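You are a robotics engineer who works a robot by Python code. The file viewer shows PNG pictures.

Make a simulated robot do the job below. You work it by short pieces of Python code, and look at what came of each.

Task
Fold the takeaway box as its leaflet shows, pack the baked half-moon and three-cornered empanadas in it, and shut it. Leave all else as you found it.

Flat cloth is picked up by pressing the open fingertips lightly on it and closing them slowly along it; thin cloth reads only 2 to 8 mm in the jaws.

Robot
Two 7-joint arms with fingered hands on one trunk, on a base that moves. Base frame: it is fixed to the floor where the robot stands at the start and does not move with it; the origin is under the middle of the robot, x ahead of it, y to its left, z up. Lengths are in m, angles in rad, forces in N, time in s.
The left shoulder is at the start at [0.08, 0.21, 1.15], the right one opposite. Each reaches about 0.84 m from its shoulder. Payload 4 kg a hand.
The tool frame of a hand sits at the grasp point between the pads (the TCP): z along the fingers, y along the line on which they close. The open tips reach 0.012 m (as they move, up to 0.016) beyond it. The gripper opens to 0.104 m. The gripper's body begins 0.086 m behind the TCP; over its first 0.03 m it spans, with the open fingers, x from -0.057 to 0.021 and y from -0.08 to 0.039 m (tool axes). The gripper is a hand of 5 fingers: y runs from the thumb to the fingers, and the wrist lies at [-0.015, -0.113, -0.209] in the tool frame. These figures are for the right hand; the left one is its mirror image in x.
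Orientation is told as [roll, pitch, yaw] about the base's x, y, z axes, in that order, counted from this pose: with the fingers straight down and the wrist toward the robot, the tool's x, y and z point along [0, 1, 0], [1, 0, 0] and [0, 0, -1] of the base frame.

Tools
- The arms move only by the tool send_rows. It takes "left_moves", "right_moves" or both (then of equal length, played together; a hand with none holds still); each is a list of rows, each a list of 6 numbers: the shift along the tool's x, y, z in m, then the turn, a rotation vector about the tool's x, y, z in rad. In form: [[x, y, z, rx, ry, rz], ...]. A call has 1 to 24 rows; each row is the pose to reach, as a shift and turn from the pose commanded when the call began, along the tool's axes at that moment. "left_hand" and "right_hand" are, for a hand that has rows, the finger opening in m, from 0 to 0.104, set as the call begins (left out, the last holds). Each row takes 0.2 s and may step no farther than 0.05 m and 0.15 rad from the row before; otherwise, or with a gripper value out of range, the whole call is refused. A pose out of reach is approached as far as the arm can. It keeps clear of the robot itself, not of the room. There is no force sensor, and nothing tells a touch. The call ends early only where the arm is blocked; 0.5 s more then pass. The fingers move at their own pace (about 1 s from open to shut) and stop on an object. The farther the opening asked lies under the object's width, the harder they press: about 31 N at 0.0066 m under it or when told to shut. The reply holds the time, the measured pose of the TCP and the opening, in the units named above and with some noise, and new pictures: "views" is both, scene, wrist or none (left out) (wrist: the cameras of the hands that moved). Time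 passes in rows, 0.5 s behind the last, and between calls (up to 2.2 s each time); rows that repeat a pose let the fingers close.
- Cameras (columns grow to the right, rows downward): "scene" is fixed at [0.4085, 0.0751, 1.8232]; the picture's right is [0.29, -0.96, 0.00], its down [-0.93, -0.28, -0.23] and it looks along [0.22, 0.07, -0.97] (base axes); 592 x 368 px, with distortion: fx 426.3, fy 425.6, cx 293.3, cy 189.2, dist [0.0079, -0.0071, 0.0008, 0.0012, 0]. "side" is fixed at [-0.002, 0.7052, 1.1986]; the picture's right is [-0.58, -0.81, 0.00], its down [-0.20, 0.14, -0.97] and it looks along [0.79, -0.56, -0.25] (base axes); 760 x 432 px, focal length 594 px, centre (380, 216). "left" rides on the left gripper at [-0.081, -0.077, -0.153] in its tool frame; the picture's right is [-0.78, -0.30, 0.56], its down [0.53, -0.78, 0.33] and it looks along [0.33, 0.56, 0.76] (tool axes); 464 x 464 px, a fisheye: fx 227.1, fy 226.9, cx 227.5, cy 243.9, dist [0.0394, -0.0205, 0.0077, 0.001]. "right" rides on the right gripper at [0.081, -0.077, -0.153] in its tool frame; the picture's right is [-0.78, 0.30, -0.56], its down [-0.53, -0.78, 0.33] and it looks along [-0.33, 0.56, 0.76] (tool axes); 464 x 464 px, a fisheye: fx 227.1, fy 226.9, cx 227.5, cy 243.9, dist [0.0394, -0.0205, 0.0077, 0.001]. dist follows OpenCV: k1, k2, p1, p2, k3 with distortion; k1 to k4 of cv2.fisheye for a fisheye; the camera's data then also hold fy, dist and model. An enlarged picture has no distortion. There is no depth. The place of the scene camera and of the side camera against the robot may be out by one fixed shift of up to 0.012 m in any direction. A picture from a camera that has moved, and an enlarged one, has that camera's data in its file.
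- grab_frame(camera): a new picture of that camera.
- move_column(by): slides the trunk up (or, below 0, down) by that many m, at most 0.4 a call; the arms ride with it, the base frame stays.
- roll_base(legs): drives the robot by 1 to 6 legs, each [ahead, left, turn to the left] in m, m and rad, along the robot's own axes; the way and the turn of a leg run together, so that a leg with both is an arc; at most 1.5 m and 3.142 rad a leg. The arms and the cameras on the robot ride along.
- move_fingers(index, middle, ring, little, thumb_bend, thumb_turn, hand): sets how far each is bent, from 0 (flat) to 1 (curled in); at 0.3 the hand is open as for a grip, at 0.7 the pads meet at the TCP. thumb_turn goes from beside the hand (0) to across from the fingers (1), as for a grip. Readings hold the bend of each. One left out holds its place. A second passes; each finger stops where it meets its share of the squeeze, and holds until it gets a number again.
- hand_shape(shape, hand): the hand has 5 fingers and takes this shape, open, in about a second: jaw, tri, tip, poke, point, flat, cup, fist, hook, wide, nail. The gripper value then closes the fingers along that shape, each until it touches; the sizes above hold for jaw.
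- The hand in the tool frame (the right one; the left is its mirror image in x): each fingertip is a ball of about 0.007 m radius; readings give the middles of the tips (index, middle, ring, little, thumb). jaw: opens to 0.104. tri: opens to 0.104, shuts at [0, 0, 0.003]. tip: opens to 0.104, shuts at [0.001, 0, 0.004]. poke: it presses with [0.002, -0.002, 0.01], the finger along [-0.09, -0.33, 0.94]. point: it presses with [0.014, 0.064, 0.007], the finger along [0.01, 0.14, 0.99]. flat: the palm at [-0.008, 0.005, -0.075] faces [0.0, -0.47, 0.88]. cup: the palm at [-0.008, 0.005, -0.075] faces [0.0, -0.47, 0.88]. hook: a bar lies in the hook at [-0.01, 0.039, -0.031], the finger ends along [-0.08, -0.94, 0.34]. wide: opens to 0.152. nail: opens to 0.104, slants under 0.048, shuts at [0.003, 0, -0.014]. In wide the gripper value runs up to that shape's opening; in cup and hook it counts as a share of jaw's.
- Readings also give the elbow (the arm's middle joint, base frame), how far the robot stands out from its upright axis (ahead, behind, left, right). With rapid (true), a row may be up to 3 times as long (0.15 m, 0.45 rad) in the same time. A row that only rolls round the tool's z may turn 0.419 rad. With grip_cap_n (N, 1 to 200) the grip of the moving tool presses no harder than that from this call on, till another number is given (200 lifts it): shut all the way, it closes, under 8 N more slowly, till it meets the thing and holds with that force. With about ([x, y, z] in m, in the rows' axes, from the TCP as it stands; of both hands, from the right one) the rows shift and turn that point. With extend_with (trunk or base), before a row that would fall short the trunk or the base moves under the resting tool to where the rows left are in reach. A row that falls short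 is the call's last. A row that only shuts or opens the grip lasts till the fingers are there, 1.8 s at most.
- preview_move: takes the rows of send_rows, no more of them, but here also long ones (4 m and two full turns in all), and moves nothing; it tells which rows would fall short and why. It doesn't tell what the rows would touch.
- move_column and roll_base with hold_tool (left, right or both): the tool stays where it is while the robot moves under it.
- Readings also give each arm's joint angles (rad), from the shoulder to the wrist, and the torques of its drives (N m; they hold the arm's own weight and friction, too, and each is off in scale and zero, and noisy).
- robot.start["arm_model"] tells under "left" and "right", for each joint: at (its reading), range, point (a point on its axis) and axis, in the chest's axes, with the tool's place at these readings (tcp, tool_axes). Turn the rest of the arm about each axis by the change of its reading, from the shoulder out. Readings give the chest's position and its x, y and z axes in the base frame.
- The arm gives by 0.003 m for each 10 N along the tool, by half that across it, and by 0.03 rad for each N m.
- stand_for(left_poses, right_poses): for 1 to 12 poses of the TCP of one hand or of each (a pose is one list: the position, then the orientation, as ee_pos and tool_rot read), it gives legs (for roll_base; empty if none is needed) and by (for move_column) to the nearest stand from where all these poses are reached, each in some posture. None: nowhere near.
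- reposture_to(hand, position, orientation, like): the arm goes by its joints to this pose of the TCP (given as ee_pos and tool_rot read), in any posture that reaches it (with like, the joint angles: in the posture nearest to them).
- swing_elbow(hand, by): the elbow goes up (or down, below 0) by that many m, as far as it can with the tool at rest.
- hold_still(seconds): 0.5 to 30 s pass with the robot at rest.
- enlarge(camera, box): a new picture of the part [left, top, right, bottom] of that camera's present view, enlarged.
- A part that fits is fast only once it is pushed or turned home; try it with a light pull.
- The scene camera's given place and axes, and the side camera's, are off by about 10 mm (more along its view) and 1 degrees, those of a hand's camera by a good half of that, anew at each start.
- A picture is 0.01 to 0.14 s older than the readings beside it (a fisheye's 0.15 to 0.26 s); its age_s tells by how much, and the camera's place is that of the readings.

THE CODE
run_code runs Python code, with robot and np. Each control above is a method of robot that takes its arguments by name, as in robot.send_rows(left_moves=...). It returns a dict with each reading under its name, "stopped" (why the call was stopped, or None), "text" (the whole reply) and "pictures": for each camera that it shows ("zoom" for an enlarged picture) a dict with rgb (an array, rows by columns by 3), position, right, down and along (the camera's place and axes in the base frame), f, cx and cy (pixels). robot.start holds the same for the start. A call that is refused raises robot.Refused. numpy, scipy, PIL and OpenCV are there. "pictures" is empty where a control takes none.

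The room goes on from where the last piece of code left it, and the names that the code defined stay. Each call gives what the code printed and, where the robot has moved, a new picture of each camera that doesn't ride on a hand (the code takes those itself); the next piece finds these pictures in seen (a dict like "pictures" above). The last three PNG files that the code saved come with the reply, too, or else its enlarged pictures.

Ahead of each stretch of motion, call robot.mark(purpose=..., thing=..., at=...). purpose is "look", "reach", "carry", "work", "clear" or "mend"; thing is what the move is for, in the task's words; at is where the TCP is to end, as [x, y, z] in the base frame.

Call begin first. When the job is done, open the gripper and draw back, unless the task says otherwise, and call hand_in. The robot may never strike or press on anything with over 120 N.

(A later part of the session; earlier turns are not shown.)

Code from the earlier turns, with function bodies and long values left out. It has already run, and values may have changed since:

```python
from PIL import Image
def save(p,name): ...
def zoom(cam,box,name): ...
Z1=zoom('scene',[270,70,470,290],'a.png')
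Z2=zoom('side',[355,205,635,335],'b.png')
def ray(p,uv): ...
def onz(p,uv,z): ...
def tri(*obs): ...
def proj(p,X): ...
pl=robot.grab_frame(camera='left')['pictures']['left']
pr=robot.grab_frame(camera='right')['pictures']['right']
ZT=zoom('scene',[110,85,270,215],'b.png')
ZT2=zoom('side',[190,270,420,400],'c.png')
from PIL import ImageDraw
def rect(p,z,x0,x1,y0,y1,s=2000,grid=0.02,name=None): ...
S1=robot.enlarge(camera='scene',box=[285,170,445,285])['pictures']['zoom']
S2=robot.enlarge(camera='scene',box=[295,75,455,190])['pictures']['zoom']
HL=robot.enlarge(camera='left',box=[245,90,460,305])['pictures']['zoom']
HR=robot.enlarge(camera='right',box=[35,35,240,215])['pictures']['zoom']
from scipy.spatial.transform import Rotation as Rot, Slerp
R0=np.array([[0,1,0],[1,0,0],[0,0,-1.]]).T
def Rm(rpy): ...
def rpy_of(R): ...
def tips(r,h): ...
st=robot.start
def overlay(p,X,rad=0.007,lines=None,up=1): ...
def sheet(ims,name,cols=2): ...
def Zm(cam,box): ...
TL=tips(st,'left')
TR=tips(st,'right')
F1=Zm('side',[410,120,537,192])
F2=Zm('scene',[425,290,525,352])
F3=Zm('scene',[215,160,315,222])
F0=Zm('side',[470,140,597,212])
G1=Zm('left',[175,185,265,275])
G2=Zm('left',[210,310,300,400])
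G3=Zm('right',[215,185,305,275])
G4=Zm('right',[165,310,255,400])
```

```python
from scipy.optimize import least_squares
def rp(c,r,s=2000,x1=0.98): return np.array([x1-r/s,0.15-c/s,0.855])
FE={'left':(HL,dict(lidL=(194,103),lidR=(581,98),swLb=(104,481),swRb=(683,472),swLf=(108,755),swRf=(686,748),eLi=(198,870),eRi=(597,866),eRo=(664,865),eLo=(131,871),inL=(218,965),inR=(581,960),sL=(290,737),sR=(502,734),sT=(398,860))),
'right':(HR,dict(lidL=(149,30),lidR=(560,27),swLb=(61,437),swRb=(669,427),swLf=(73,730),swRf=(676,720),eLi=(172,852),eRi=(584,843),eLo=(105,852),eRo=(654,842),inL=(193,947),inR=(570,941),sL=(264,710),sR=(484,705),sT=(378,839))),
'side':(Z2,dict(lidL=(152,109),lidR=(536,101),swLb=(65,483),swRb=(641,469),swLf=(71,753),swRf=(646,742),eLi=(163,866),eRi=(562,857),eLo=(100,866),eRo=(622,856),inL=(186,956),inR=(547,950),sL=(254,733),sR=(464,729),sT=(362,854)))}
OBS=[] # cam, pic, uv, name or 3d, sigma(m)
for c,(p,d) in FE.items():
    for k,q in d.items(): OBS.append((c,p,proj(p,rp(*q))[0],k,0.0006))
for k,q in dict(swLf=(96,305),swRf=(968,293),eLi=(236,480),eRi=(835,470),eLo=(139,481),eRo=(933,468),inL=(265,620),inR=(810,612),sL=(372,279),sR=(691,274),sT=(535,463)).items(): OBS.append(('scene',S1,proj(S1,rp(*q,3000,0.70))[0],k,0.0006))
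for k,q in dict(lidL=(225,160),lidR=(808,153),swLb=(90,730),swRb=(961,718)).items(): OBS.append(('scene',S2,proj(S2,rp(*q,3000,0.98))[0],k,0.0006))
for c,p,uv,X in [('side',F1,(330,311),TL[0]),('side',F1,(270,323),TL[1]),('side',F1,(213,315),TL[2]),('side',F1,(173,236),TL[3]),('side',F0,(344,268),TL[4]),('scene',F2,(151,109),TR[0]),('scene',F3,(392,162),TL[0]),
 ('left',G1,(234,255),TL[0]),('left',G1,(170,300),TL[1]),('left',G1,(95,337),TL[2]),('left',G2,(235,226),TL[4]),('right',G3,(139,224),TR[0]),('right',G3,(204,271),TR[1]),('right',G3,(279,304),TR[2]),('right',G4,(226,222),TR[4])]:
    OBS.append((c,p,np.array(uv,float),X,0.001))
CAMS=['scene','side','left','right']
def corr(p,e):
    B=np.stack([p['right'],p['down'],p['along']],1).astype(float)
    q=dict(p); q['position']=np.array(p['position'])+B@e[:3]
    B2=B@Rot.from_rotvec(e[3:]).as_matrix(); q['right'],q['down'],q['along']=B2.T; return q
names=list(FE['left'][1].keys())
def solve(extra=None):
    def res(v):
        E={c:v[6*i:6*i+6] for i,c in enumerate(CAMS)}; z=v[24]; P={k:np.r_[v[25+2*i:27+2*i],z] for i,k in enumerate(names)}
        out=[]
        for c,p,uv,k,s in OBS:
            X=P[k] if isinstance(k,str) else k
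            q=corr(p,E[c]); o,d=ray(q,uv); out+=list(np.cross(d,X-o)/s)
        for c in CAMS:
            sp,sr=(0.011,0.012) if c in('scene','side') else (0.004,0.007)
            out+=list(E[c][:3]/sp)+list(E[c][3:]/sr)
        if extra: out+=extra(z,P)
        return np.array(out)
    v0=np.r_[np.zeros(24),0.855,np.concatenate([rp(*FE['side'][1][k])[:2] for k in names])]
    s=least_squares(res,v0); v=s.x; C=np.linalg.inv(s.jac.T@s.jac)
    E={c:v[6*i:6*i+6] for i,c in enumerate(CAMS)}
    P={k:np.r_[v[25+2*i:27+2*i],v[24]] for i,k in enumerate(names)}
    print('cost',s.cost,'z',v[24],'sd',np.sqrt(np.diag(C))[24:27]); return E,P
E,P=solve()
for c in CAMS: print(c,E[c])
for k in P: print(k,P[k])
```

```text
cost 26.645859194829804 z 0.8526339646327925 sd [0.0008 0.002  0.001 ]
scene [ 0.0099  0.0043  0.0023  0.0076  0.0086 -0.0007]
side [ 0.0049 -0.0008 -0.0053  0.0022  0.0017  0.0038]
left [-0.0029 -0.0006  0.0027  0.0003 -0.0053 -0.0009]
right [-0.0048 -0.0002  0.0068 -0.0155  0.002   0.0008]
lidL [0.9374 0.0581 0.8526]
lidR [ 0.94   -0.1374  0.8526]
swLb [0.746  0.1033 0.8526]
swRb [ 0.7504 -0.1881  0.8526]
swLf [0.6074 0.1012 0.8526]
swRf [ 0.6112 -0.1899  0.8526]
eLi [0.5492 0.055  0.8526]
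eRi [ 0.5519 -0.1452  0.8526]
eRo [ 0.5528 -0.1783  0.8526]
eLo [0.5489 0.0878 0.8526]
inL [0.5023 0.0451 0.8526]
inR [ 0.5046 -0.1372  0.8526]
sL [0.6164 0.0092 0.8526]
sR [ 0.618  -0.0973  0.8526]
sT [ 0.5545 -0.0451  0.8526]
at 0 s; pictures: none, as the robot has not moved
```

```python
AM=st['arm_model']
def fk(h,q,full=False):
    m=AM[h]; R=np.eye(3); t=np.zeros(3); pts=[];axs=[]
    for i in range(7):
        a=np.array(m['axis'][i]);a=a/np.linalg.norm(a);p=np.array(m['point'][i])
        pts.append(R@p+t);axs.append(R@a)
        Ri=Rot.from_rotvec(a*(q[i]-m['at'][i])).as_matrix()
        t=R@(p-Ri@p)+t; R=R@Ri
    tcp=R@np.array(m['tcp'])+t; Rt=R@np.array(m['tool_axes']).T
    if full: return tcp,Rt,np.array(pts),np.array(axs)
    return tcp,Rt
def jac(h,q):
    tcp,Rt,pts,axs=fk(h,q,True)
    return np.vstack([np.cross(axs,tcp-pts).T,axs.T]),tcp,Rt,pts
def ik(h,p,R,chest,q0,it=150):
    q=np.array(q0,float);rg=np.array(AM[h]['range']);mid=rg.mean(1);hw=(rg[:,1]-rg[:,0])/2
    for k in range(it):
        J,tcp,Rt,pts=jac(h,q)
        e=np.r_[p-chest-tcp,0.3*Rot.from_matrix(R@Rt.T).as_rotvec()];J=J*np.r_[1,1,1,.3,.3,.3][:,None]
        Ji=J.T@np.linalg.inv(J@J.T+1e-4*np.eye(6))
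        g=-((q-mid)/hw)**5*0.15
        dq=Ji@e+(np.eye(7)-Ji@J)@g*(k<it-10)
        dq*=min(1,0.3/np.abs(dq).max()); q=np.clip(q+dq,rg[:,0],rg[:,1])
    return q,np.linalg.norm(e),np.min(hw-np.abs(q-mid)),pts[3]+chest
def Rz(a): return Rot.from_rotvec([0,0,a]).as_matrix()
def ori(yaw,tilt,roll=0):
    # yaw about vertical; tilt>0: fingers lean away from the wrist (thumb lower)
    return Rz(np.radians(yaw))@Rot.from_euler('y',-np.radians(tilt)).as_matrix()@Rot.from_euler('x',np.radians(roll)).as_matrix()@R0
poses=[('right','wall',[0.68,-0.18,0.865],ori(75,15)),('right','hold',[0.69,-0.11,0.87],ori(60,-10)),('left','wall',[0.68,0.09,0.865],ori(-75,15)),('left','hold',[0.69,0.02,0.87],ori(-60,-10)),
('right','front',[0.56,-0.04,0.88],ori(0,45)),('right','pinch',[0.61,-0.04,0.885],ori(0,0)),('left','moon',[0.61,0.28,0.87],ori(-10,0)),('left','tri',[0.73,0.36,0.87],ori(-10,0)),('left','place',[0.69,-0.08,0.87],ori(-30,0)),('right','lid',[0.90,-0.13,0.865],ori(60,15)),('right','lidup',[0.75,-0.1,1.03],ori(30,15))]
for ch in ([0.0,0,1.15],[0.12,-0.03,1.15],[0.12,-0.03,1.25],[0.2,-0.03,1.25],[0.2,-0.03,1.32]):
    print('chest',ch)
    for h,n,p,R in poses:
        q,e,mg,el=ik(h,np.array(p),R,np.array(ch),st[h+'_joint angles'])
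        print('  ',h,n,'err %.3f margin %.2f'%(e,mg),q.round(2),el.round(2))
for uv in [(375,385),(425,352),(362,420),(460,358)]: print(onz(corr(pl,E['left']),uv,0.2), onz(corr(pl,E['left']),uv,0.3))
for uv in [(18,310),(68,338),(85,385),(62,440)]: print(onz(corr(pr,E['right']),uv,0.2),onz(corr(pr,E['right']),uv,0.3))
```

```text
chest [0.0, 0, 1.15]
   right wall err 0.019 margin 0.00 [ 0.23  1.38 -0.4   0.03  1.32 -1.43 -1.7 ] [ 0.36 -0.28  1.08]
   right hold err 0.000 margin 0.20 [ 0.04  1.39 -0.79  0.24  1.16 -1.28 -0.98] [ 0.37 -0.23  1.08]
   left wall err 0.000 margin 0.26 [-0.    1.24  0.5   0.3   0.43 -1.44 -1.54] [0.36 0.2  1.04]
   left hold err 0.040 margin 0.00 [-0.19  1.5   0.53  0.03 -0.15 -1.16 -0.94] [0.37 0.15 1.11]
   right front err 0.000 margin 0.84 [ 0.37  0.19 -1.03  1.72 -0.93 -0.8   1.06] [ 0.12 -0.24  0.85]
   right pinch err 0.000 margin 0.64 [ 0.27  1.17 -1.25  1.32  0.58 -1.37  0.94] [ 0.34 -0.3   1.03]
   left moon err 0.000 margin 0.55 [-0.34  0.99  1.05  1.36 -0.36 -1.46 -0.87] [0.3  0.11 0.98]
   left tri err 0.000 margin 0.39 [ 0.19  1.28  0.7   0.42 -0.26 -1.1  -0.72] [0.36 0.25 1.05]
   left place err 0.000 margin 0.46 [-0.53  1.23  0.53  0.5  -0.33 -1.04 -0.28] [0.31 0.06 1.03]
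   right lid err 0.498 margin 0.00 [-0.05  1.88 -0.29  0.03  1.48 -1.   -2.02] [ 0.37 -0.21  1.21]
   right lidup err 0.000 margin 0.73 [ 0.22  1.37 -0.71  0.77  0.97 -1.07 -0.25] [ 0.36 -0.29  1.08]
chest [0.12, -0.03, 1.15]
   right wall err 0.000 margin 0.68 [ 0.73  0.98 -1.04  1.16  1.63 -1.32 -1.15] [ 0.37 -0.41  0.97]
   right hold err 0.000 margin 0.73 [ 0.45  1.23 -1.26  1.19  1.32 -1.28 -0.4 ] [ 0.44 -0.38  1.05]
   left wall err 0.000 margin 0.52 [ 0.49  0.81 -0.61  1.19  1.28 -1.49 -1.11] [0.37 0.29 0.93]
   left hold err 0.000 margin 0.31 [-0.66  1.08  0.96  1.16 -0.4  -1.7  -1.2 ] [0.39 0.01 1.  ]
   right front err 0.000 margin 0.53 [ 0.79  0.4  -2.04  1.94 -1.03 -1.38  1.37] [ 0.27 -0.34  0.88]
   right pinch err 0.000 margin 0.51 [ 0.34  1.33 -1.58  1.74  0.7  -1.5   1.42] [ 0.47 -0.35  1.08]
   left moon err 0.000 margin 0.27 [-0.42  0.8   1.18  1.81 -0.22 -1.73 -1.03] [0.38 0.08 0.94]
   left tri err 0.000 margin 0.52 [-0.02  1.06  1.    1.16 -0.3  -1.48 -1.03] [0.45 0.16 1.  ]
   left place err 0.000 margin 0.63 [-0.87  0.87  0.73  1.31 -0.33 -1.38 -0.4 ] [0.33 0.   0.95]
   right lid err 0.190 margin 0.00 [-0.02  1.63 -0.33  0.03  1.39 -1.03 -1.7 ] [ 0.5  -0.25  1.13]
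   right lidup err 0.000 margin 0.85 [ 0.5   1.29 -1.03  1.44  0.98 -1.16  0.24] [ 0.44 -0.39  1.06]
chest [0.12, -0.03, 1.25]
   right wall err 0.000 margin 0.74 [ 0.66  0.81 -0.96  0.97  1.53 -1.27 -1.39] [ 0.35 -0.38  1.04]
   right hold err 0.000 margin 0.83 [ 0.4   0.98 -1.18  1.07  1.12 -1.18 -0.55] [ 0.42 -0.35  1.08]
   left wall err 0.000 margin 0.50 [ 0.2   0.64 -0.09  1.    0.95 -1.51 -1.43] [0.36 0.22 1.  ]
   left hold err 0.000 margin 0.51 [-0.49  0.8   0.62  1.04 -0.02 -1.5  -1.07] [0.37 0.07 1.03]
   right front err 0.000 margin 0.37 [ 0.79  0.45 -2.2   1.64 -1.1  -1.37  1.73] [ 0.29 -0.35  0.99]
   right pinch err 0.000 margin 0.54 [ 0.22  0.55 -1.08  1.62 -0.01 -1.47  0.89] [ 0.34 -0.29  0.99]
   left moon err 0.000 margin 0.57 [-0.24  0.35  0.82  1.67  0.19 -1.44 -0.77] [0.28 0.15 0.96]
   left tri err 0.000 margin 0.74 [ 0.07  0.84  0.83  1.02 -0.06 -1.27 -0.99] [0.41 0.18 1.04]
   left place err 0.000 margin 0.87 [-0.78  0.68  0.59  1.18 -0.17 -1.14 -0.32] [0.31 0.05 1.01]
   right lid err 0.310 margin 0.00 [-0.03  1.53 -0.28  0.03  1.49 -0.95 -1.92] [ 0.5  -0.24  1.21]
   right lidup err 0.000 margin 0.96 [ 0.5   1.   -1.03  1.45  0.77 -1.05  0.13] [ 0.41 -0.37  1.08]
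chest [0.2, -0.03, 1.25]
   right wall err 0.000 margin 0.72 [ 0.99  0.65 -1.19  1.35  1.45 -1.29 -1.27] [ 0.36 -0.4   1.01]
   right hold err 0.000 margin 0.79 [ 0.63  0.88 -1.36  1.46  1.02 -1.22 -0.35] [ 0.45 -0.39  1.06]
   left wall err 0.000 margin 0.42 [ 0.32  0.37 -0.18  1.38  0.96 -1.59 -1.35] [0.36 0.21 0.96]
   left hold err 0.000 margin 0.38 [-0.58  0.53  0.52  1.43  0.13 -1.62 -0.94] [0.39 0.1  0.98]
   right front err 0.000 margin 0.13 [ 0.67  0.49 -2.43  1.73 -1.07 -1.72  1.81] [ 0.39 -0.35  0.99]
   right pinch err 0.000 margin 0.47 [ 0.1   0.21 -0.9   1.86 -0.29 -1.54  0.77] [ 0.33 -0.26  0.95]
   left moon err 0.000 margin 0.55 [-0.41  0.05  0.98  1.92  0.38 -1.46 -0.7 ] [0.28 0.16 0.95]
   left tri err 0.000 margin 0.57 [ 0.03  0.6   0.82  1.37  0.11 -1.44 -1.  ] [0.44 0.17 1.  ]
   left place err 0.000 margin 0.77 [-0.86  0.42  0.44  1.5  -0.1  -1.24 -0.13] [0.34 0.09 0.97]
   right lid err 0.000 margin 0.13 [ 0.11  1.13 -0.41  0.17  1.34 -1.02 -1.51] [ 0.54 -0.28  1.11]
   right lidup err 0.000 margin 0.78 [ 0.68  0.91 -1.17  1.79  0.69 -1.15  0.29] [ 0.45 -0.4   1.06]
chest [0.2, -0.03, 1.32]
   right wall err 0.000 margin 0.76 [ 0.92  0.54 -1.1   1.16  1.4  -1.24 -1.48] [ 0.35 -0.37  1.06]
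   right hold err 0.000 margin 0.86 [ 0.58  0.67 -1.24  1.31  0.86 -1.15 -0.53] [ 0.42 -0.35  1.08]
   left wall err 0.000 margin 0.50 [ 0.09  0.34  0.14  1.19  0.86 -1.51 -1.58] [0.36 0.19 1.03]
   left hold err 0.000 margin 0.59 [-0.61  0.46  0.58  1.28  0.15 -1.42 -1.  ] [0.37 0.1  1.04]
   right front err 0.000 margin 0.13 [ 0.61  0.44 -2.44  1.47 -1.06 -1.67  2.02] [ 0.39 -0.33  1.06]
   right pinch err 0.000 margin 0.72 [ 0.31  0.1  -1.08  1.7  -0.37 -1.29  0.81] [ 0.29 -0.26  1.02]
   left moon err 0.000 margin 0.82 [-0.66 -0.12  1.1   1.75  0.49 -1.16 -0.66] [0.23 0.19 1.02]
   left tri err 0.000 margin 0.76 [ 0.05  0.53  0.83  1.21  0.17 -1.25 -1.07] [0.42 0.17 1.06]
   left place err 0.000 margin 0.99 [-0.85  0.35  0.43  1.34 -0.08 -1.02 -0.11] [0.33 0.11 1.03]
   right lid err 0.067 margin 0.00 [ 0.02  1.25 -0.24  0.03  1.45 -0.91 -1.92] [ 0.54 -0.26  1.18]
   right lidup err 0.000 margin 0.85 [ 0.67  0.63 -1.1   1.72  0.53 -1.06  0.08] [ 0.4  -0.36  1.07]
[0.2222 0.1335 0.2   ] [0.245  0.1264 0.3   ]
[ 0.2412 -0.1017  0.2   ] [ 0.2622 -0.0856  0.3   ]
[0.1005 0.2349 0.2   ] [0.1354 0.2178 0.3   ]
[ 0.1343 -0.2221  0.2   ] [ 0.1659 -0.1941  0.3   ]
[0.2379 0.0983 0.2   ] [0.2485 0.0701 0.3   ]
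[ 0.2507 -0.1179  0.2   ] [ 0.2599 -0.1228  0.3   ]
[ 0.1172 -0.2449  0.2   ] [ 0.1407 -0.236   0.3   ]
[-0.1387 -0.2372  0.2   ] [-0.0875 -0.2292  0.3   ]
at 0 s; pictures: none, as the robot has not moved
```

```python
def Zc(cam,box): return corr(Zm(cam,box),E[cam])
A1=Zc('scene',[470,120,592,260]);A2=Zc('side',[500,115,660,250]);A3=Zc('right',[255,105,410,250])
save(A1,'a.png');save(A2,'b.png');save(A3,'c.png')
```

```text
at 0 s; pictures: a.png, b.png, c.png
```

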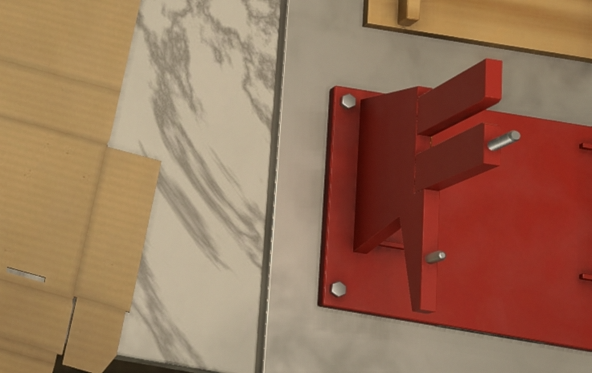

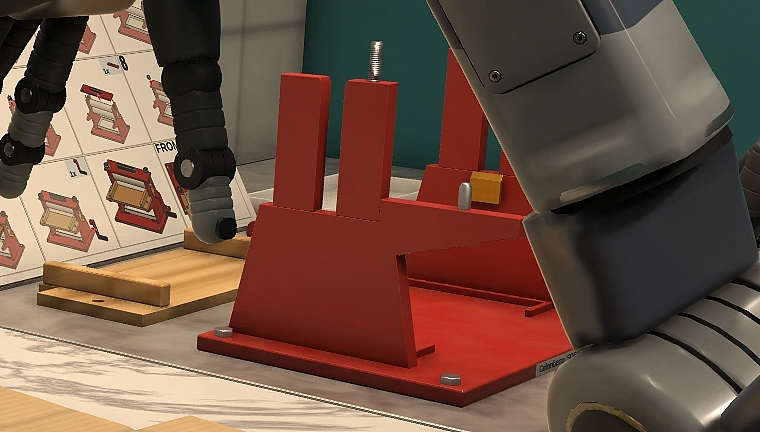

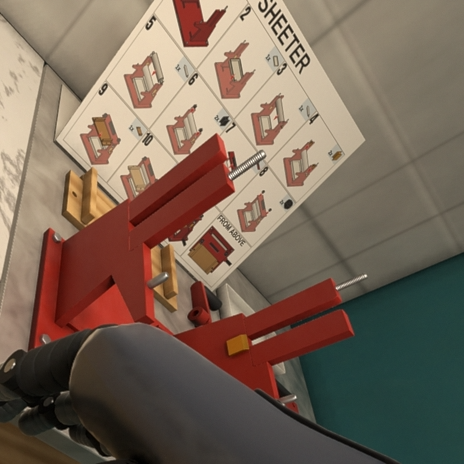

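```python
print('pin',tri((A1,(516,135)),(A2,(377,43)),(A3,(263,154))))
print('post far',tri((A1,(485,59)),(A2,(281,74))))
print('small pin',tri((A1,(441,255)),(A2,(465,184))))
print('bolt',tri((A1,(338,289)),(A2,(450,377))),tri((A1,(348,101)),(A2,(223,329))))
print('arm end',onz(A1,(418,311),0.955))
sc0=corr(st['pictures']['scene'],E['scene']);sd0=corr(st['pictures']['side'],E['side'])
print('leaflet R bottom',tri((sc0,(296,111)),(sd0,(347,271))),'L bottom',tri((sc0,(128,86)),(sd0,(97,346))))
o,d=ray(sd0,(293,115));print([ (o+d*t).round(3) for t in (0.95,1.0,1.05,1.1)])
ZTc=corr(ZT,E['scene']);ZT2c=corr(ZT2,E['side'])
for k,(a,b) in dict(moonL=((289,296),(485,272)),moonR=((402,271),(588,178)),triTop=((292,105),(195,122)),triL=((250,132),(152,210)),triR=((329,146),(292,160)),tart=((188,226),(222,258))).items(): print(k,tri((ZTc,a),(ZT2c,b)))
rect(ZTc,0.865,0.50,0.84,0.16,0.52,s=2500,name='a.png');
```

```text
pin (array([ 0.7607, -0.362 ,  1.0723]), [0.0005300008561617853, 7.944767365185137e-05, 0.00046669924945612513])
post far (array([ 0.8234, -0.3462,  1.0474]), [1.3070013913370115e-06, 1.3070013913434026e-06])
small pin (array([ 0.6913, -0.3684,  0.9882]), [7.684194614807317e-05, 7.684194614804171e-05])
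bolt (array([ 0.6787, -0.3524,  0.866 ]), [0.00018354170152049774, 0.00018354170152057656]) (array([ 0.8469, -0.3315,  0.8663]), [0.0003274206692724233, 0.0003274206692723681])
arm end [ 0.6541 -0.3755  0.955 ]
leaflet R bottom (array([0.827 , 0.174 , 0.8506]), [0.0010119242000806883, 0.0010119242000806183]) L bottom (array([0.7705, 0.5913, 0.8522]), [0.001133065294836439, 0.001133065294836222])
[array([0.831, 0.267, 1.127]), array([0.876, 0.244, 1.123]), array([0.92 , 0.221, 1.119]), array([0.964, 0.198, 1.115])]
moonL (array([0.5653, 0.3581, 0.8589]), [0.00033574177353363225, 0.00033574177353369095])
moonR (array([0.6121, 0.2782, 0.858 ]), [0.0004568636170008031, 0.0004568636170008948])
triTop (array([0.7157, 0.4054, 0.8792]), [0.0006779806489305175, 0.0006779806489305356])
triL (array([0.6891, 0.4375, 0.8588]), [6.712172179385946e-05, 6.712172179375343e-05])
triR (array([0.6967, 0.3709, 0.8597]), [0.0010081100545240634, 0.001008110054523836])
tart (array([0.5935, 0.4491, 0.88  ]), [0.0002521343617051936, 0.0002521343617051821])
at 0 s; pictures: a.png
```

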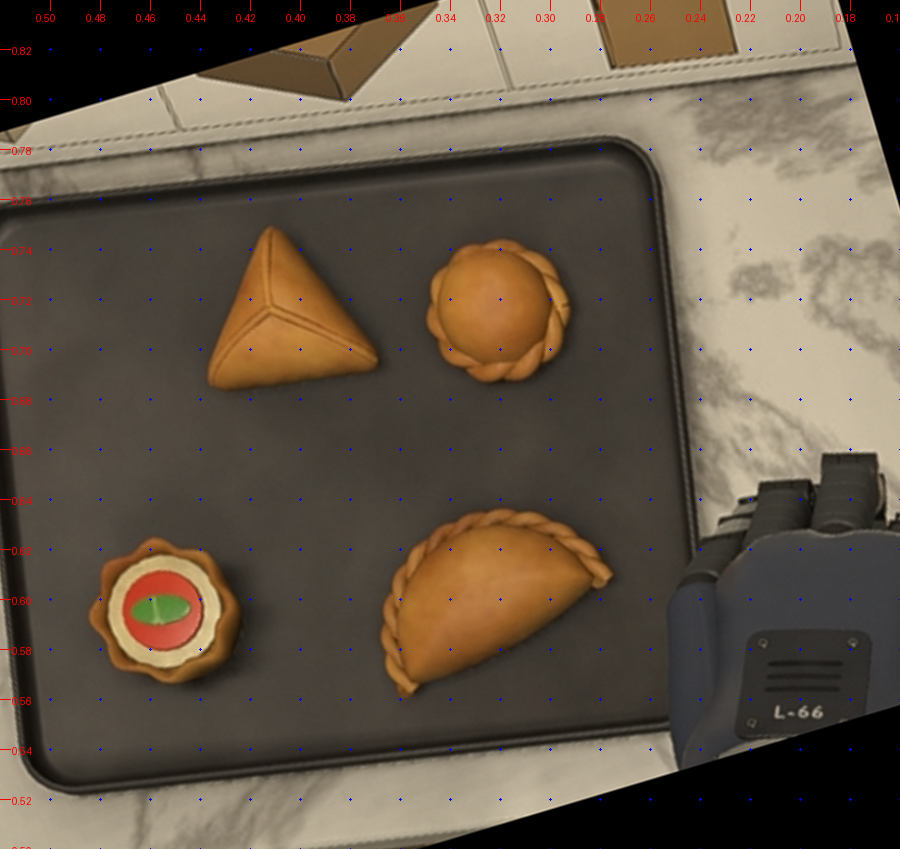

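```python
LAST=dict(st); CMD={}
def sync(h,r=None):
    r=r or LAST; CMD[h]=(np.array(r[h+'_ee_pos'],float),Rm(r[h+'_tool_rot']))
def took(r):
    global LAST
    LAST=r
    if r.get('stopped'): print('STOPPED',r['stopped'])
    return r
def show(r=None,hands=('left','right')):
    r=r or LAST
    for h in hands:
        p=np.array(r[h+'_ee_pos']);R=Rm(r[h+'_tool_rot'])
        print(h,'pos',p,'dev mm',((p-CMD[h][0])*1e3).round(1),'drot',Rot.from_matrix(R@CMD[h][1].T).as_rotvec().round(3),'w',r[h+'_width'],r[h+'_shape'])
        print('   q',r[h+'_joint angles'],'tau',r[h+'_joint torques'],'elbow',r[h+'_elbow'])
        print('   tips',r[h+'_fingertips'],'bend',r[h+'_bend'])
    print('chest',r['chest position'],'t',r['clock'])
def path(h,wps,n=None,v=0.035,w=0.11,ease=True,start=None):
    # smooth path through waypoints [(p,R),...]; returns absolute poses
    from scipy.interpolate import PchipInterpolator
    K=[start or CMD[h]]+[(np.array(p,float),R) for p,R in wps]
    c=[max(np.linalg.norm(K[i+1][0]-K[i][0])/v,Rot.from_matrix(K[i+1][1]@K[i][1].T).magnitude()/w,1e-3) for i in range(len(K)-1)]
    s=np.r_[0,np.cumsum(c)]
    if n is None: n=int(np.ceil(s[-1]))+(1 if ease else 0)
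    t=np.arange(1,n+1)/n
    if ease: t=t-0.3*np.sin(2*np.pi*t)/(2*np.pi)
    t=np.clip(t*s[-1],0,s[-1])
    Pp=PchipInterpolator(s,np.array([k[0] for k in K]))(t); Rr=Slerp(s,Rot.from_matrix([k[1] for k in K]))(t).as_matrix()
    return list(zip(Pp,Rr))
def rows(h,poses):
    p0,Rc=CMD[h]
    return [[float(x) for x in np.r_[Rc.T@(p-p0),Rot.from_matrix(Rc.T@R).as_rotvec()]] for p,R in poses]
def _args(L,Rr):
    a={};n=max(len(L or []),len(Rr or []))
    for h,ps in (('left',L),('right',Rr)):
        if ps: a[h+'_moves']=rows(h,list(ps)+[ps[-1]]*(n-len(ps)))
    return a
def prev(L=None,R=None):
    r=robot.preview_move(**_args(L,R)); print(r['text']); return r
def go(L=None,R=None,**kw):
    r=robot.send_rows(**_args(L,R),**kw)
    for h,ps in (('left',L),('right',R)):
        if ps: CMD[h]=(np.array(ps[-1][0]),ps[-1][1])
    took(r)
    if r.get('stopped'): print(r['text'])
    return r
def mark(purpose,thing,at): robot.mark(purpose=purpose,thing=thing,at=[float(x) for x in at])
mark('reach','takeaway box',[0.69,0.14,1.06])
r=took(robot.move_column(by=0.09,hold_tool='both'))
r=took(robot.roll_base(legs=[[0.17,0,0]]))
sync('left');sync('right');print(r['text'])
```

```text
clock: 4.0
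left_ee_pos: [0.6962, 0.1415, 1.0587]
left_tool_rot: [0.002, 0.005, 0.001]
left_width: 0.1039
left_shape: jaw
left_bend: [0.3, 0.3, 0.3, 0.3, 0.3, 0.97]
left_fingertips: [[-0.0062, 0.0583, 0.0032], [0.0109, 0.0596, 0.0033], [0.0282, 0.0596, -0.0003], [0.0428, 0.0568, -0.0186], [0.0006, -0.0589, 0.0016]]
left_joint angles: [-0.634, 0.869, 0.607, 1.82, -0.501, -1.833, -0.265]
left_joint torques: [-1.09, 10.62, -3.39, 3.47, 0.18, 0.81, -0.09]
left_elbow: [0.4198, 0.0725, 1.0314]
right_ee_pos: [0.5807, -0.2429, 0.981]
right_tool_rot: [0.001, 0.005, 0.002]
right_width: 0.1035
right_shape: jaw
right_bend: [0.3, 0.3, 0.3, 0.3, 0.3, 0.97]
right_fingertips: [[0.0065, 0.0582, 0.0027], [-0.0116, 0.0589, 0.004], [-0.0279, 0.0592, -0.0006], [-0.0434, 0.0572, -0.0187], [-0.0004, -0.0592, 0.0018]]
right_joint angles: [1.192, 0.475, -1.108, 2.248, 0.417, -1.749, 0.244]
right_joint torques: [0.6, 4.53, 2.01, 3.8, -0.24, 0.88, -0.17]
right_elbow: [0.2801, -0.337, 0.9669]
trunk travel left (down, up): [-0.612, 0.228]
robot x, y, heading: [0.1673, 0.0004, 0.001]
stands out: [0.604, 0.27, 0.299, 0.403]
chest position: [0.1736, -0.0002, 1.2382]
chest axes: [[1.0, 0.0024, -0.0035], [-0.0024, 1.0, 0.0008], [0.0035, -0.0008, 1.0]]
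at 4 s; pictures: scene, side
```

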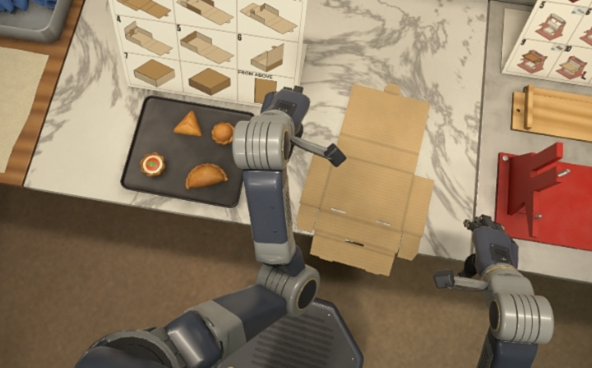

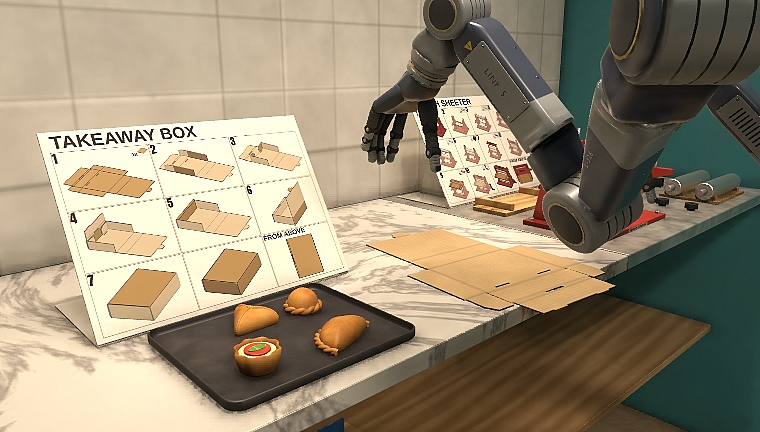

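```python
def frame(cam): return corr(robot.grab_frame(camera=cam)['pictures'][cam],E[cam])
def zoom_at(cam,X,half,raw=False):
    f=frame(cam); u,v=proj(f,np.array(X,float))[0]; H,W=f['rgb'].shape[:2]
    hx=half;hy=half*H/W
    u=min(max(u,hx),W-hx);v=min(max(v,hy),H-hy)
    p=Zm(cam,[u-hx,v-hy,u+hx,v+hy])
    return p if raw else corr(p,E[cam])
HL2=zoom_at('left',[0.70,-0.04,0.853],135,True);HR2=zoom_at('right',[0.66,-0.04,0.853],150,True)
Rl=rect(corr(HL2,E['left']),0.853,0.47,0.98,-0.22,0.13,s=2000,name='a.png')
Rr_=rect(corr(HR2,E['right']),0.853,0.47,0.98,-0.22,0.13,s=2000,name='b.png')
TL=tips(LAST,'left');TR=tips(LAST,'right')
F4=zoom_at('side',TL[[0,4]].mean(0),64,True);F5=zoom_at('scene',TR[1],50,True)
sheet([overlay(corr(F4,E['side']),TL),overlay(corr(F5,E['scene']),TR)],'c.png')
```

```text
at 4 s; pictures: a.png, b.png, c.png
```

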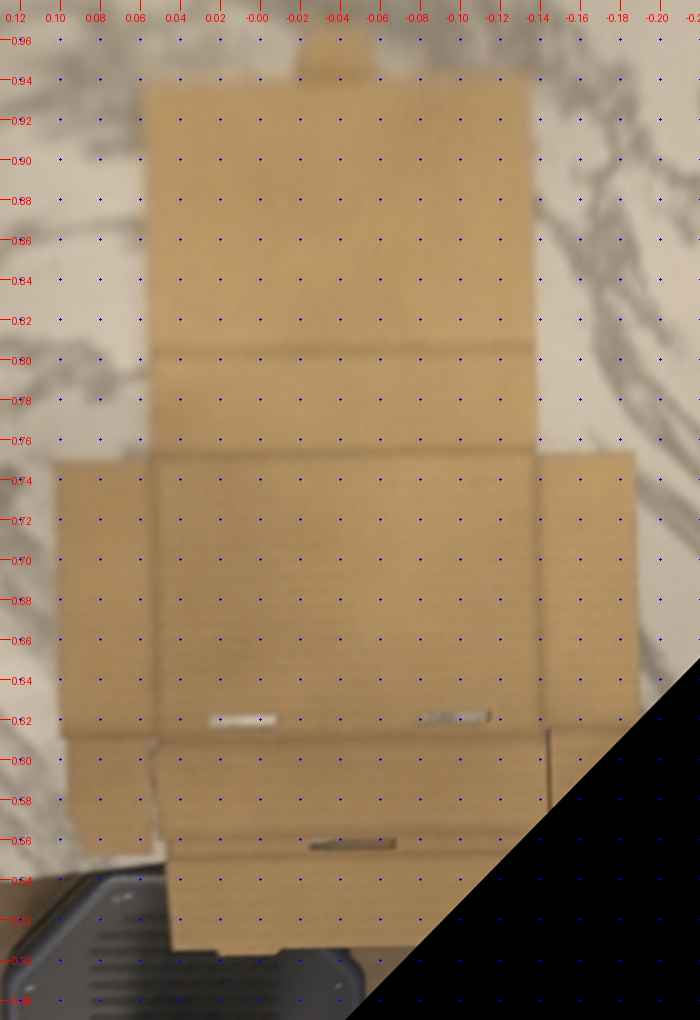

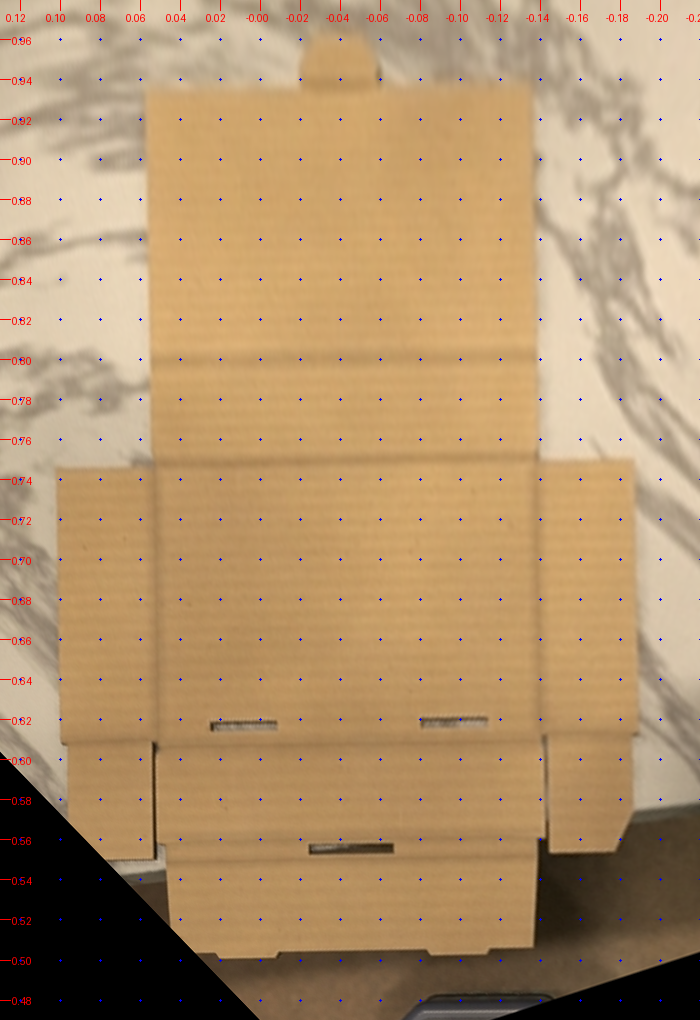

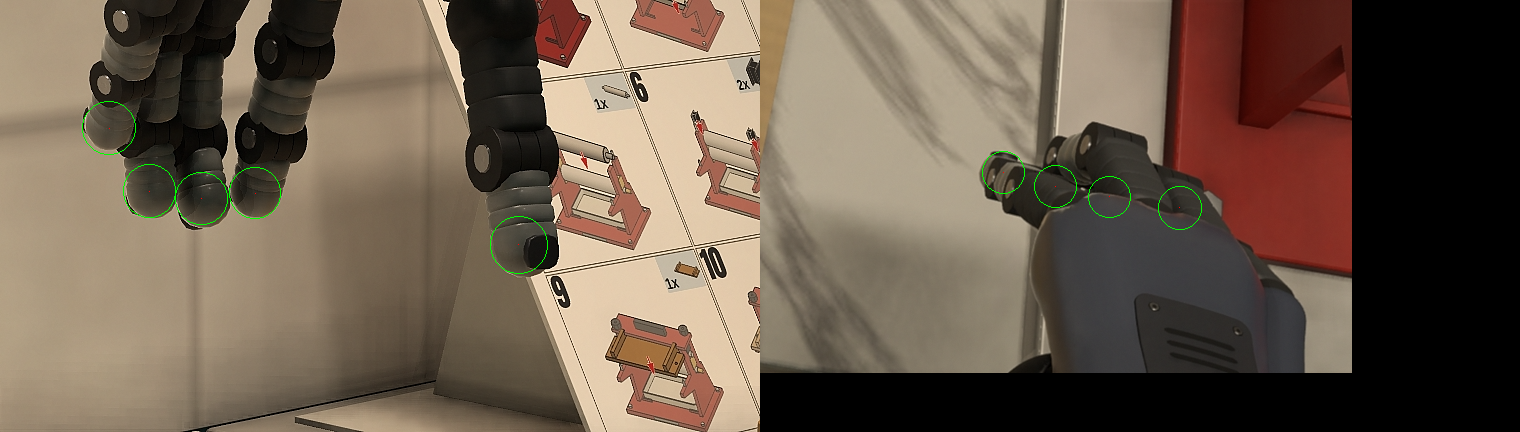

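```python
def rp2(c,r): return np.array([0.98-r/2000,0.13-c/2000,0.853])
for cam,p,d in (('left',HL2,dict(lidL=(143,80),lidR=(531,74),swLb=(55,463),swRb=(635,452),swLf=(60,738),eLi=(152,853),eLo=(85,854),inL=(172,950),sL=(243,720),sR=(456,716),sT=(353,844))),
 ('right',HR2,dict(lidL=(145,92),lidR=(533,86),swLb=(56,469),swRb=(635,459),swLf=(62,744),swRf=(638,736),eLi=(155,859),eRi=(549,853),eRo=(615,852),inR=(534,947),sL=(244,726),sR=(454,722),sT=(351,848)))):
    for k,q in d.items(): OBS.append((cam,p,proj(corr(p,E[cam]),rp2(*q))[0],k,0.0007))
for i,uv in ((0,(255,194)),(1,(202,199)),(2,(149,192)),(4,(519,246))): OBS.append(('side',F4,np.array(uv,float),TL[i],0.001))
E,P=solve()
for c in CAMS: print(c,E[c])
for k in P: print(k,P[k])
mark('reach','takeaway box: right side wall',[0.645,-0.18,0.87])
r=took(robot.hand_shape(shape='nail',hand='right')); show()
Lh=path('left',[([0.675,0.03,0.92],ori(-55,0)),([0.675,0.012,0.885],ori(-60,0))],n=12)
Rh=path('right',[([0.645,-0.19,0.895],ori(80,12))],n=15)
prev(Lh,Rh);
```

```text
cost 90.37121169099805 z 0.8498192348491956 sd [0.0005 0.0009 0.0006]
scene [ 0.0102  0.007  -0.001   0.0112  0.0083 -0.0012]
side [ 0.006  -0.0017 -0.0108  0.0006 -0.001   0.007 ]
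left [-0.0031 -0.0011  0.0013 -0.0012 -0.0069  0.0013]
right [-0.004   0.0009  0.0071 -0.0162  0.0023  0.0007]
lidL [0.9414 0.0585 0.8498]
lidR [ 0.944  -0.1383  0.8498]
swLb [0.7486 0.1037 0.8498]
swRb [ 0.7531 -0.1897  0.8498]
swLf [0.609  0.1014 0.8498]
swRf [ 0.6125 -0.1914  0.8498]
eLi [0.5504 0.0548 0.8498]
eRi [ 0.5529 -0.1464  0.8498]
eRo [ 0.5536 -0.1797  0.8498]
eLo [0.55   0.0881 0.8498]
inL [0.5027 0.045  0.8498]
inR [ 0.5052 -0.1384  0.8498]
sL [0.618  0.0087 0.8498]
sR [ 0.6198 -0.0984  0.8498]
sT [ 0.5557 -0.046   0.8498]
left pos [0.6946 0.1411 1.0607] dev mm [-1.6 -0.4  2. ] drot [-0.001 -0.004  0.001] w 0.1039 jaw
   q [-0.634, 0.869, 0.607, 1.822, -0.499, -1.833, -0.265] tau [-0.31, 10.33, -3.29, 3.13, 0.28, 0.97, -0.04] elbow [0.4198, 0.0725, 1.0314]
   tips [[-0.0062, 0.0583, 0.0032], [0.0109, 0.0596, 0.0033], [0.0282, 0.0596, -0.0003], [0.0428, 0.0568, -0.0186], [0.0006, -0.0589, 0.0016]] bend [0.3, 0.3, 0.3, 0.3, 0.3, 0.97]
right pos [ 0.578  -0.2433  0.9828] dev mm [-2.7 -0.4  1.8] drot [ 0.    -0.002  0.   ] w 0.0979 nail
   q [1.194, 0.473, -1.108, 2.251, 0.417, -1.751, 0.243] tau [-0.05, 5.08, 2.04, 3.25, -0.29, 0.98, -0.11] elbow [0.2825, -0.3379, 0.9669]
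   tips [[0.0005, 0.0578, 0.0013], [-0.0084, -0.0029, -0.0432], [-0.0253, -0.0083, -0.0508], [-0.0371, -0.0073, -0.057], [-0.0004, -0.0592, 0.0018]] bend [0.31, 0.9, 0.92, 0.92, 0.3, 0.97]
chest [0.1717, -0.0009, 1.237] t 4.9
every row is in reach
left fingertips at the last pose, as now bent (base frame): [[0.698, -0.041, 0.884], [0.713, -0.033, 0.884], [0.728, -0.026, 0.888], [0.739, -0.016, 0.907], [0.644, 0.063, 0.885]]
right fingertips at the last pose, as now bent (base frame): [[0.652, -0.133, 0.907], [0.649, -0.204, 0.942], [0.664, -0.211, 0.949], [0.674, -0.216, 0.956], [0.632, -0.247, 0.883]]
at 6 s; pictures: scene, side
```

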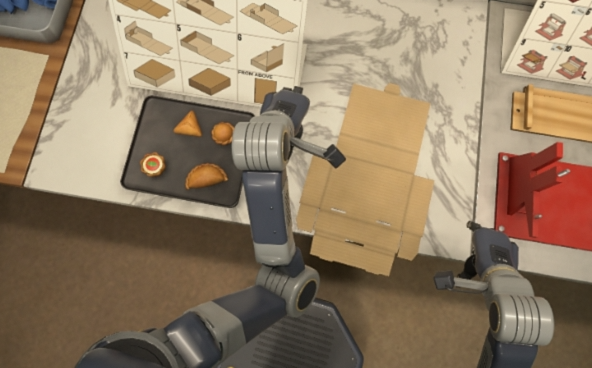

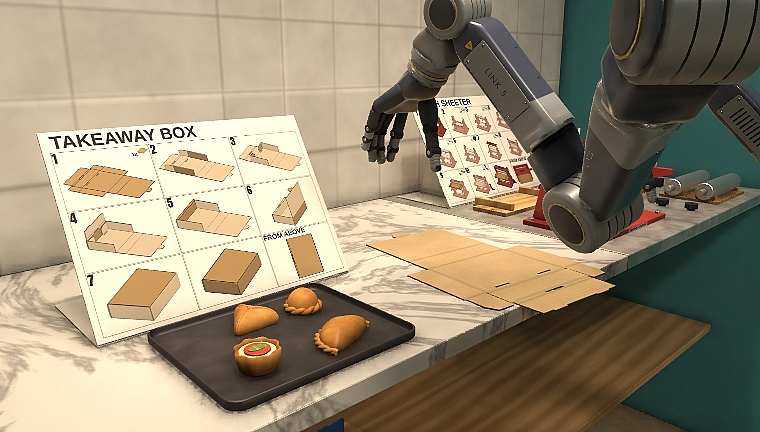

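```python
OBS=OBS[:75]; E,P=solve()
sync('left');sync('right')
Lh=path('left',[([0.68,0.04,0.93],ori(-48,0)),([0.68,0.01,0.878],ori(-60,0))],n=15)
Rh=path('right',[([0.62,-0.205,0.93],ori(50,8)),([0.645,-0.19,0.885],ori(80,12))],n=15)
r=go(Lh,Rh,left_hand=0.04,right_hand=0.02); show()
TL=tips(LAST,'left');TR=tips(LAST,'right');print(TL,TR)
a=zoom_at('right',TR[4]+[0,0.02,-0.01],50);b=zoom_at('left',TL[[0,4]].mean(0),60);c=zoom_at('side',TR[4],64);d=zoom_at('side',TL[0],64)
sheet([overlay(a,TR[[0,4]]),overlay(b,TL),overlay(c,TR[[0,4]]),overlay(d,TL)],'a.png')
sheet([overlay(frame('right'),None,up=2),overlay(frame('left'),None,up=2)],'b.png')
```

```text
cost 26.645859194829804 z 0.8526339646327925 sd [0.0008 0.002  0.001 ]
left pos [0.6796 0.0101 0.8774] dev mm [-0.4  0.1 -0.6] drot [0.002 0.004 0.002] w 0.0402 jaw
   q [-0.691, 0.564, 0.661, 1.45, 0.197, -1.541, -0.969] tau [-0.35, 10.45, -2.28, 5.63, 0.76, 0.53, -0.07] elbow [0.3546, 0.1115, 0.9778]
   tips [[-0.006, 0.0264, 0.0038], [0.0113, 0.0272, 0.0032], [0.0267, 0.0284, 0.0], [0.0433, 0.0297, -0.0118], [0.0, -0.027, 0.0025]] bend [0.55, 0.55, 0.54, 0.55, 0.55, 1.0]
right pos [ 0.6457 -0.1893  0.8853] dev mm [0.7 0.7 0.3] drot [ 0.001 -0.001  0.002] w 0.0208 nail
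   q [0.988, 0.705, -1.065, 1.379, 1.436, -1.496, -1.29] tau [0.09, 8.61, 3.36, 4.55, 0.94, 0.44, -0.09] elbow [0.3394, -0.3772, 1.0034]
   tips [[0.0027, 0.0186, -0.0133], [-0.009, -0.0044, -0.0472], [-0.0247, -0.0065, -0.0555], [-0.0353, -0.0086, -0.0622], [0.0029, -0.0178, -0.0145]] bend [0.72, 0.93, 0.95, 0.96, 0.5, 1.0]
chest [0.1722, -0.0011, 1.2371] t 11.8
[[ 0.6876 -0.0157  0.8735]
 [ 0.703  -0.0077  0.8741]
 [ 0.7169 -0.0011  0.8772]
 [ 0.732   0.0061  0.889 ]
 [ 0.666   0.0335  0.875 ]] [[ 0.6457 -0.1737  0.9022]
 [ 0.6521 -0.2048  0.9305]
 [ 0.6669 -0.2113  0.9382]
 [ 0.6767 -0.2165  0.9444]
 [ 0.6393 -0.2089  0.8957]]
at 12 s; pictures: scene, side, a.png, b.png
```

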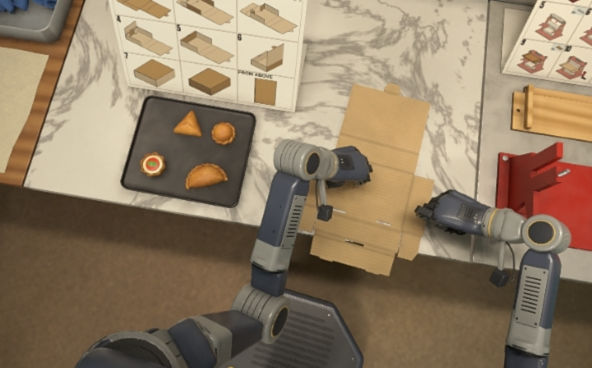

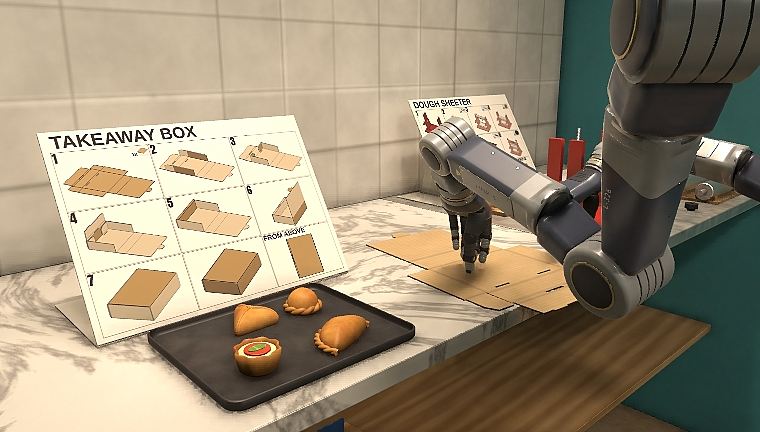

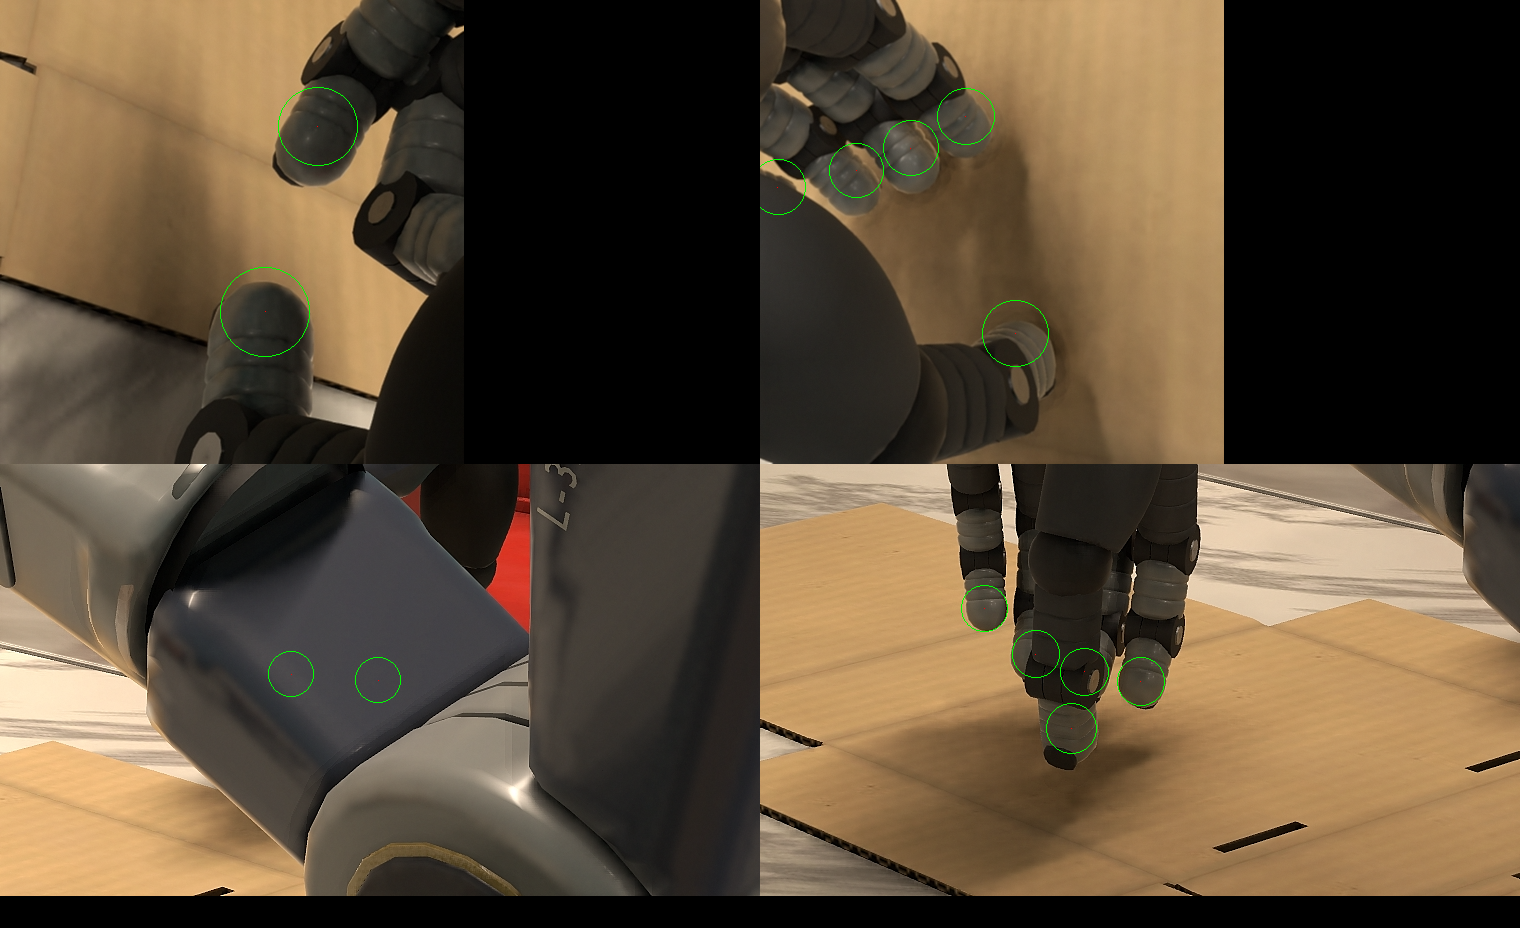

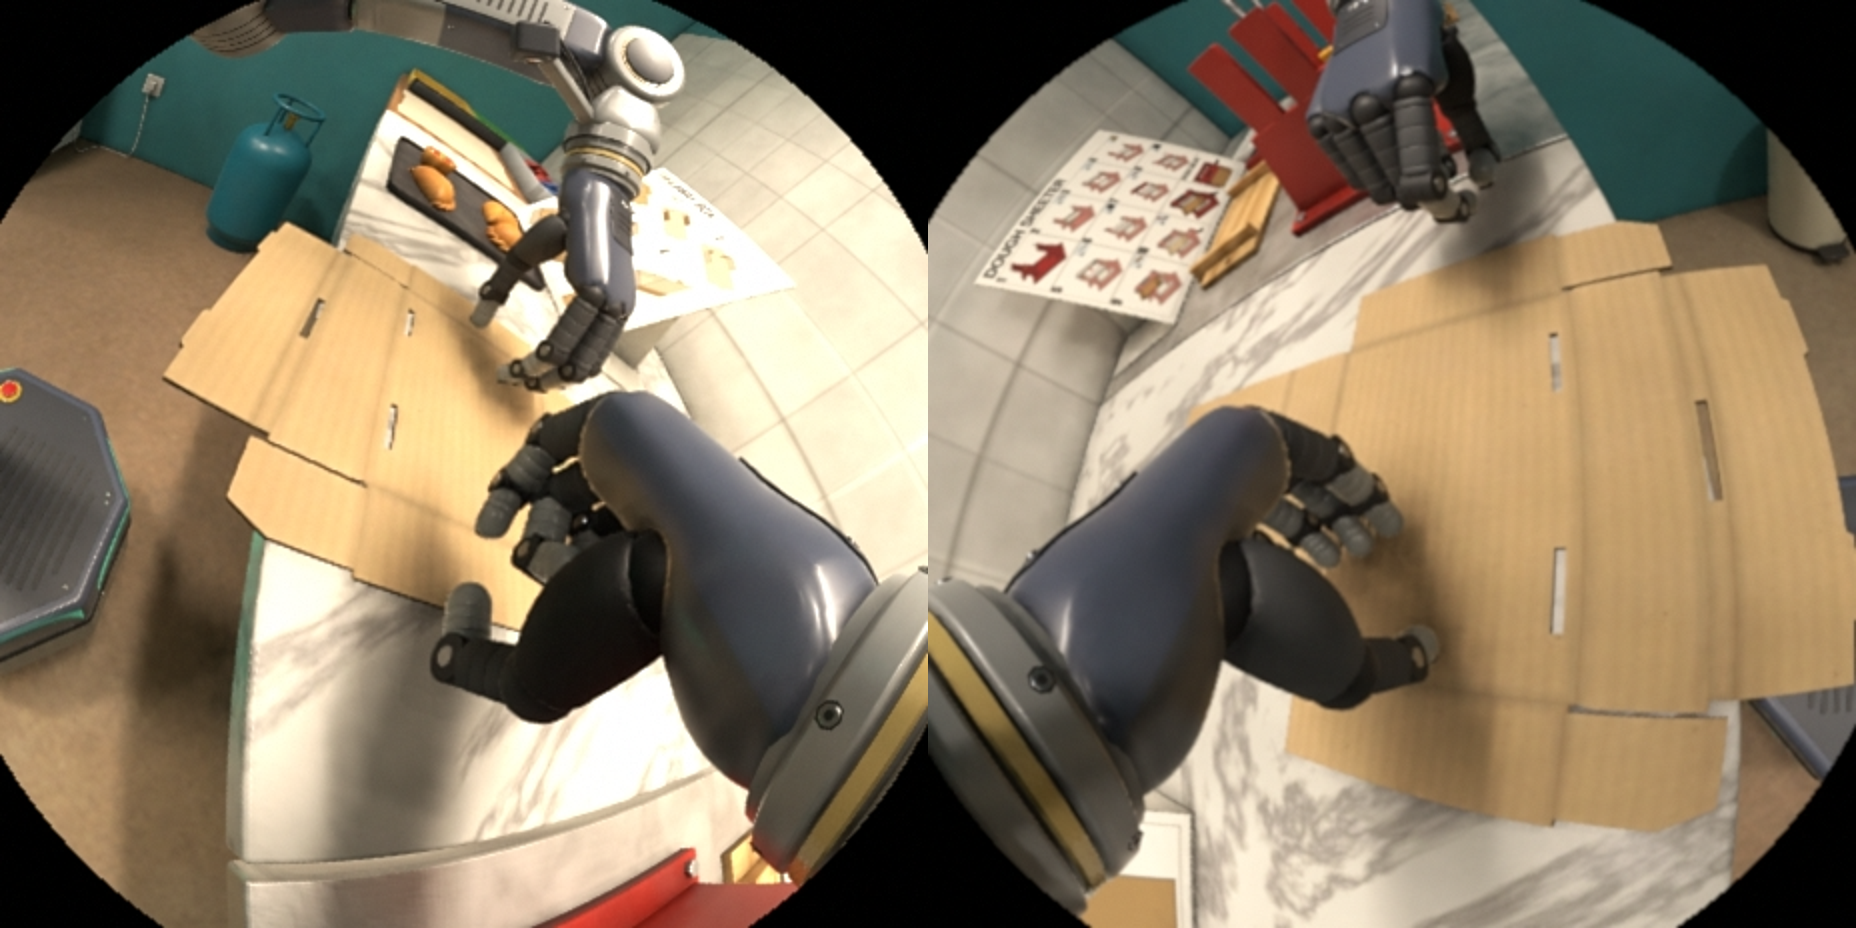

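```python
a=zoom_at('left',TR[[0,4]].mean(0),39);b=zoom_at('right',TL[[0,4]].mean(0),39);c=zoom_at('right',TR[4],39);d=zoom_at('scene',TR[0],50)
sheet([overlay(a,TR[[0,4]],up=2),overlay(b,TL,up=2),overlay(c,TR[[0,4]],up=2),overlay(d,TR[[0,4]])],'a.png')
fr=frame('right');fl=frame('left')
print(fr['position'],fl['position'],fr['age_s'],fl['age_s'])
sheet([rect(fr,0.8526,0.48,0.78,-0.22,0.13,s=2500),rect(fl,0.8526,0.48,0.78,-0.22,0.13,s=2500)],'b.png')
```

```text
[ 0.5477 -0.2773  1.01  ] [0.576  0.0358 1.0308] 0.188 0.229
at 12 s; pictures: a.png, b.png
```

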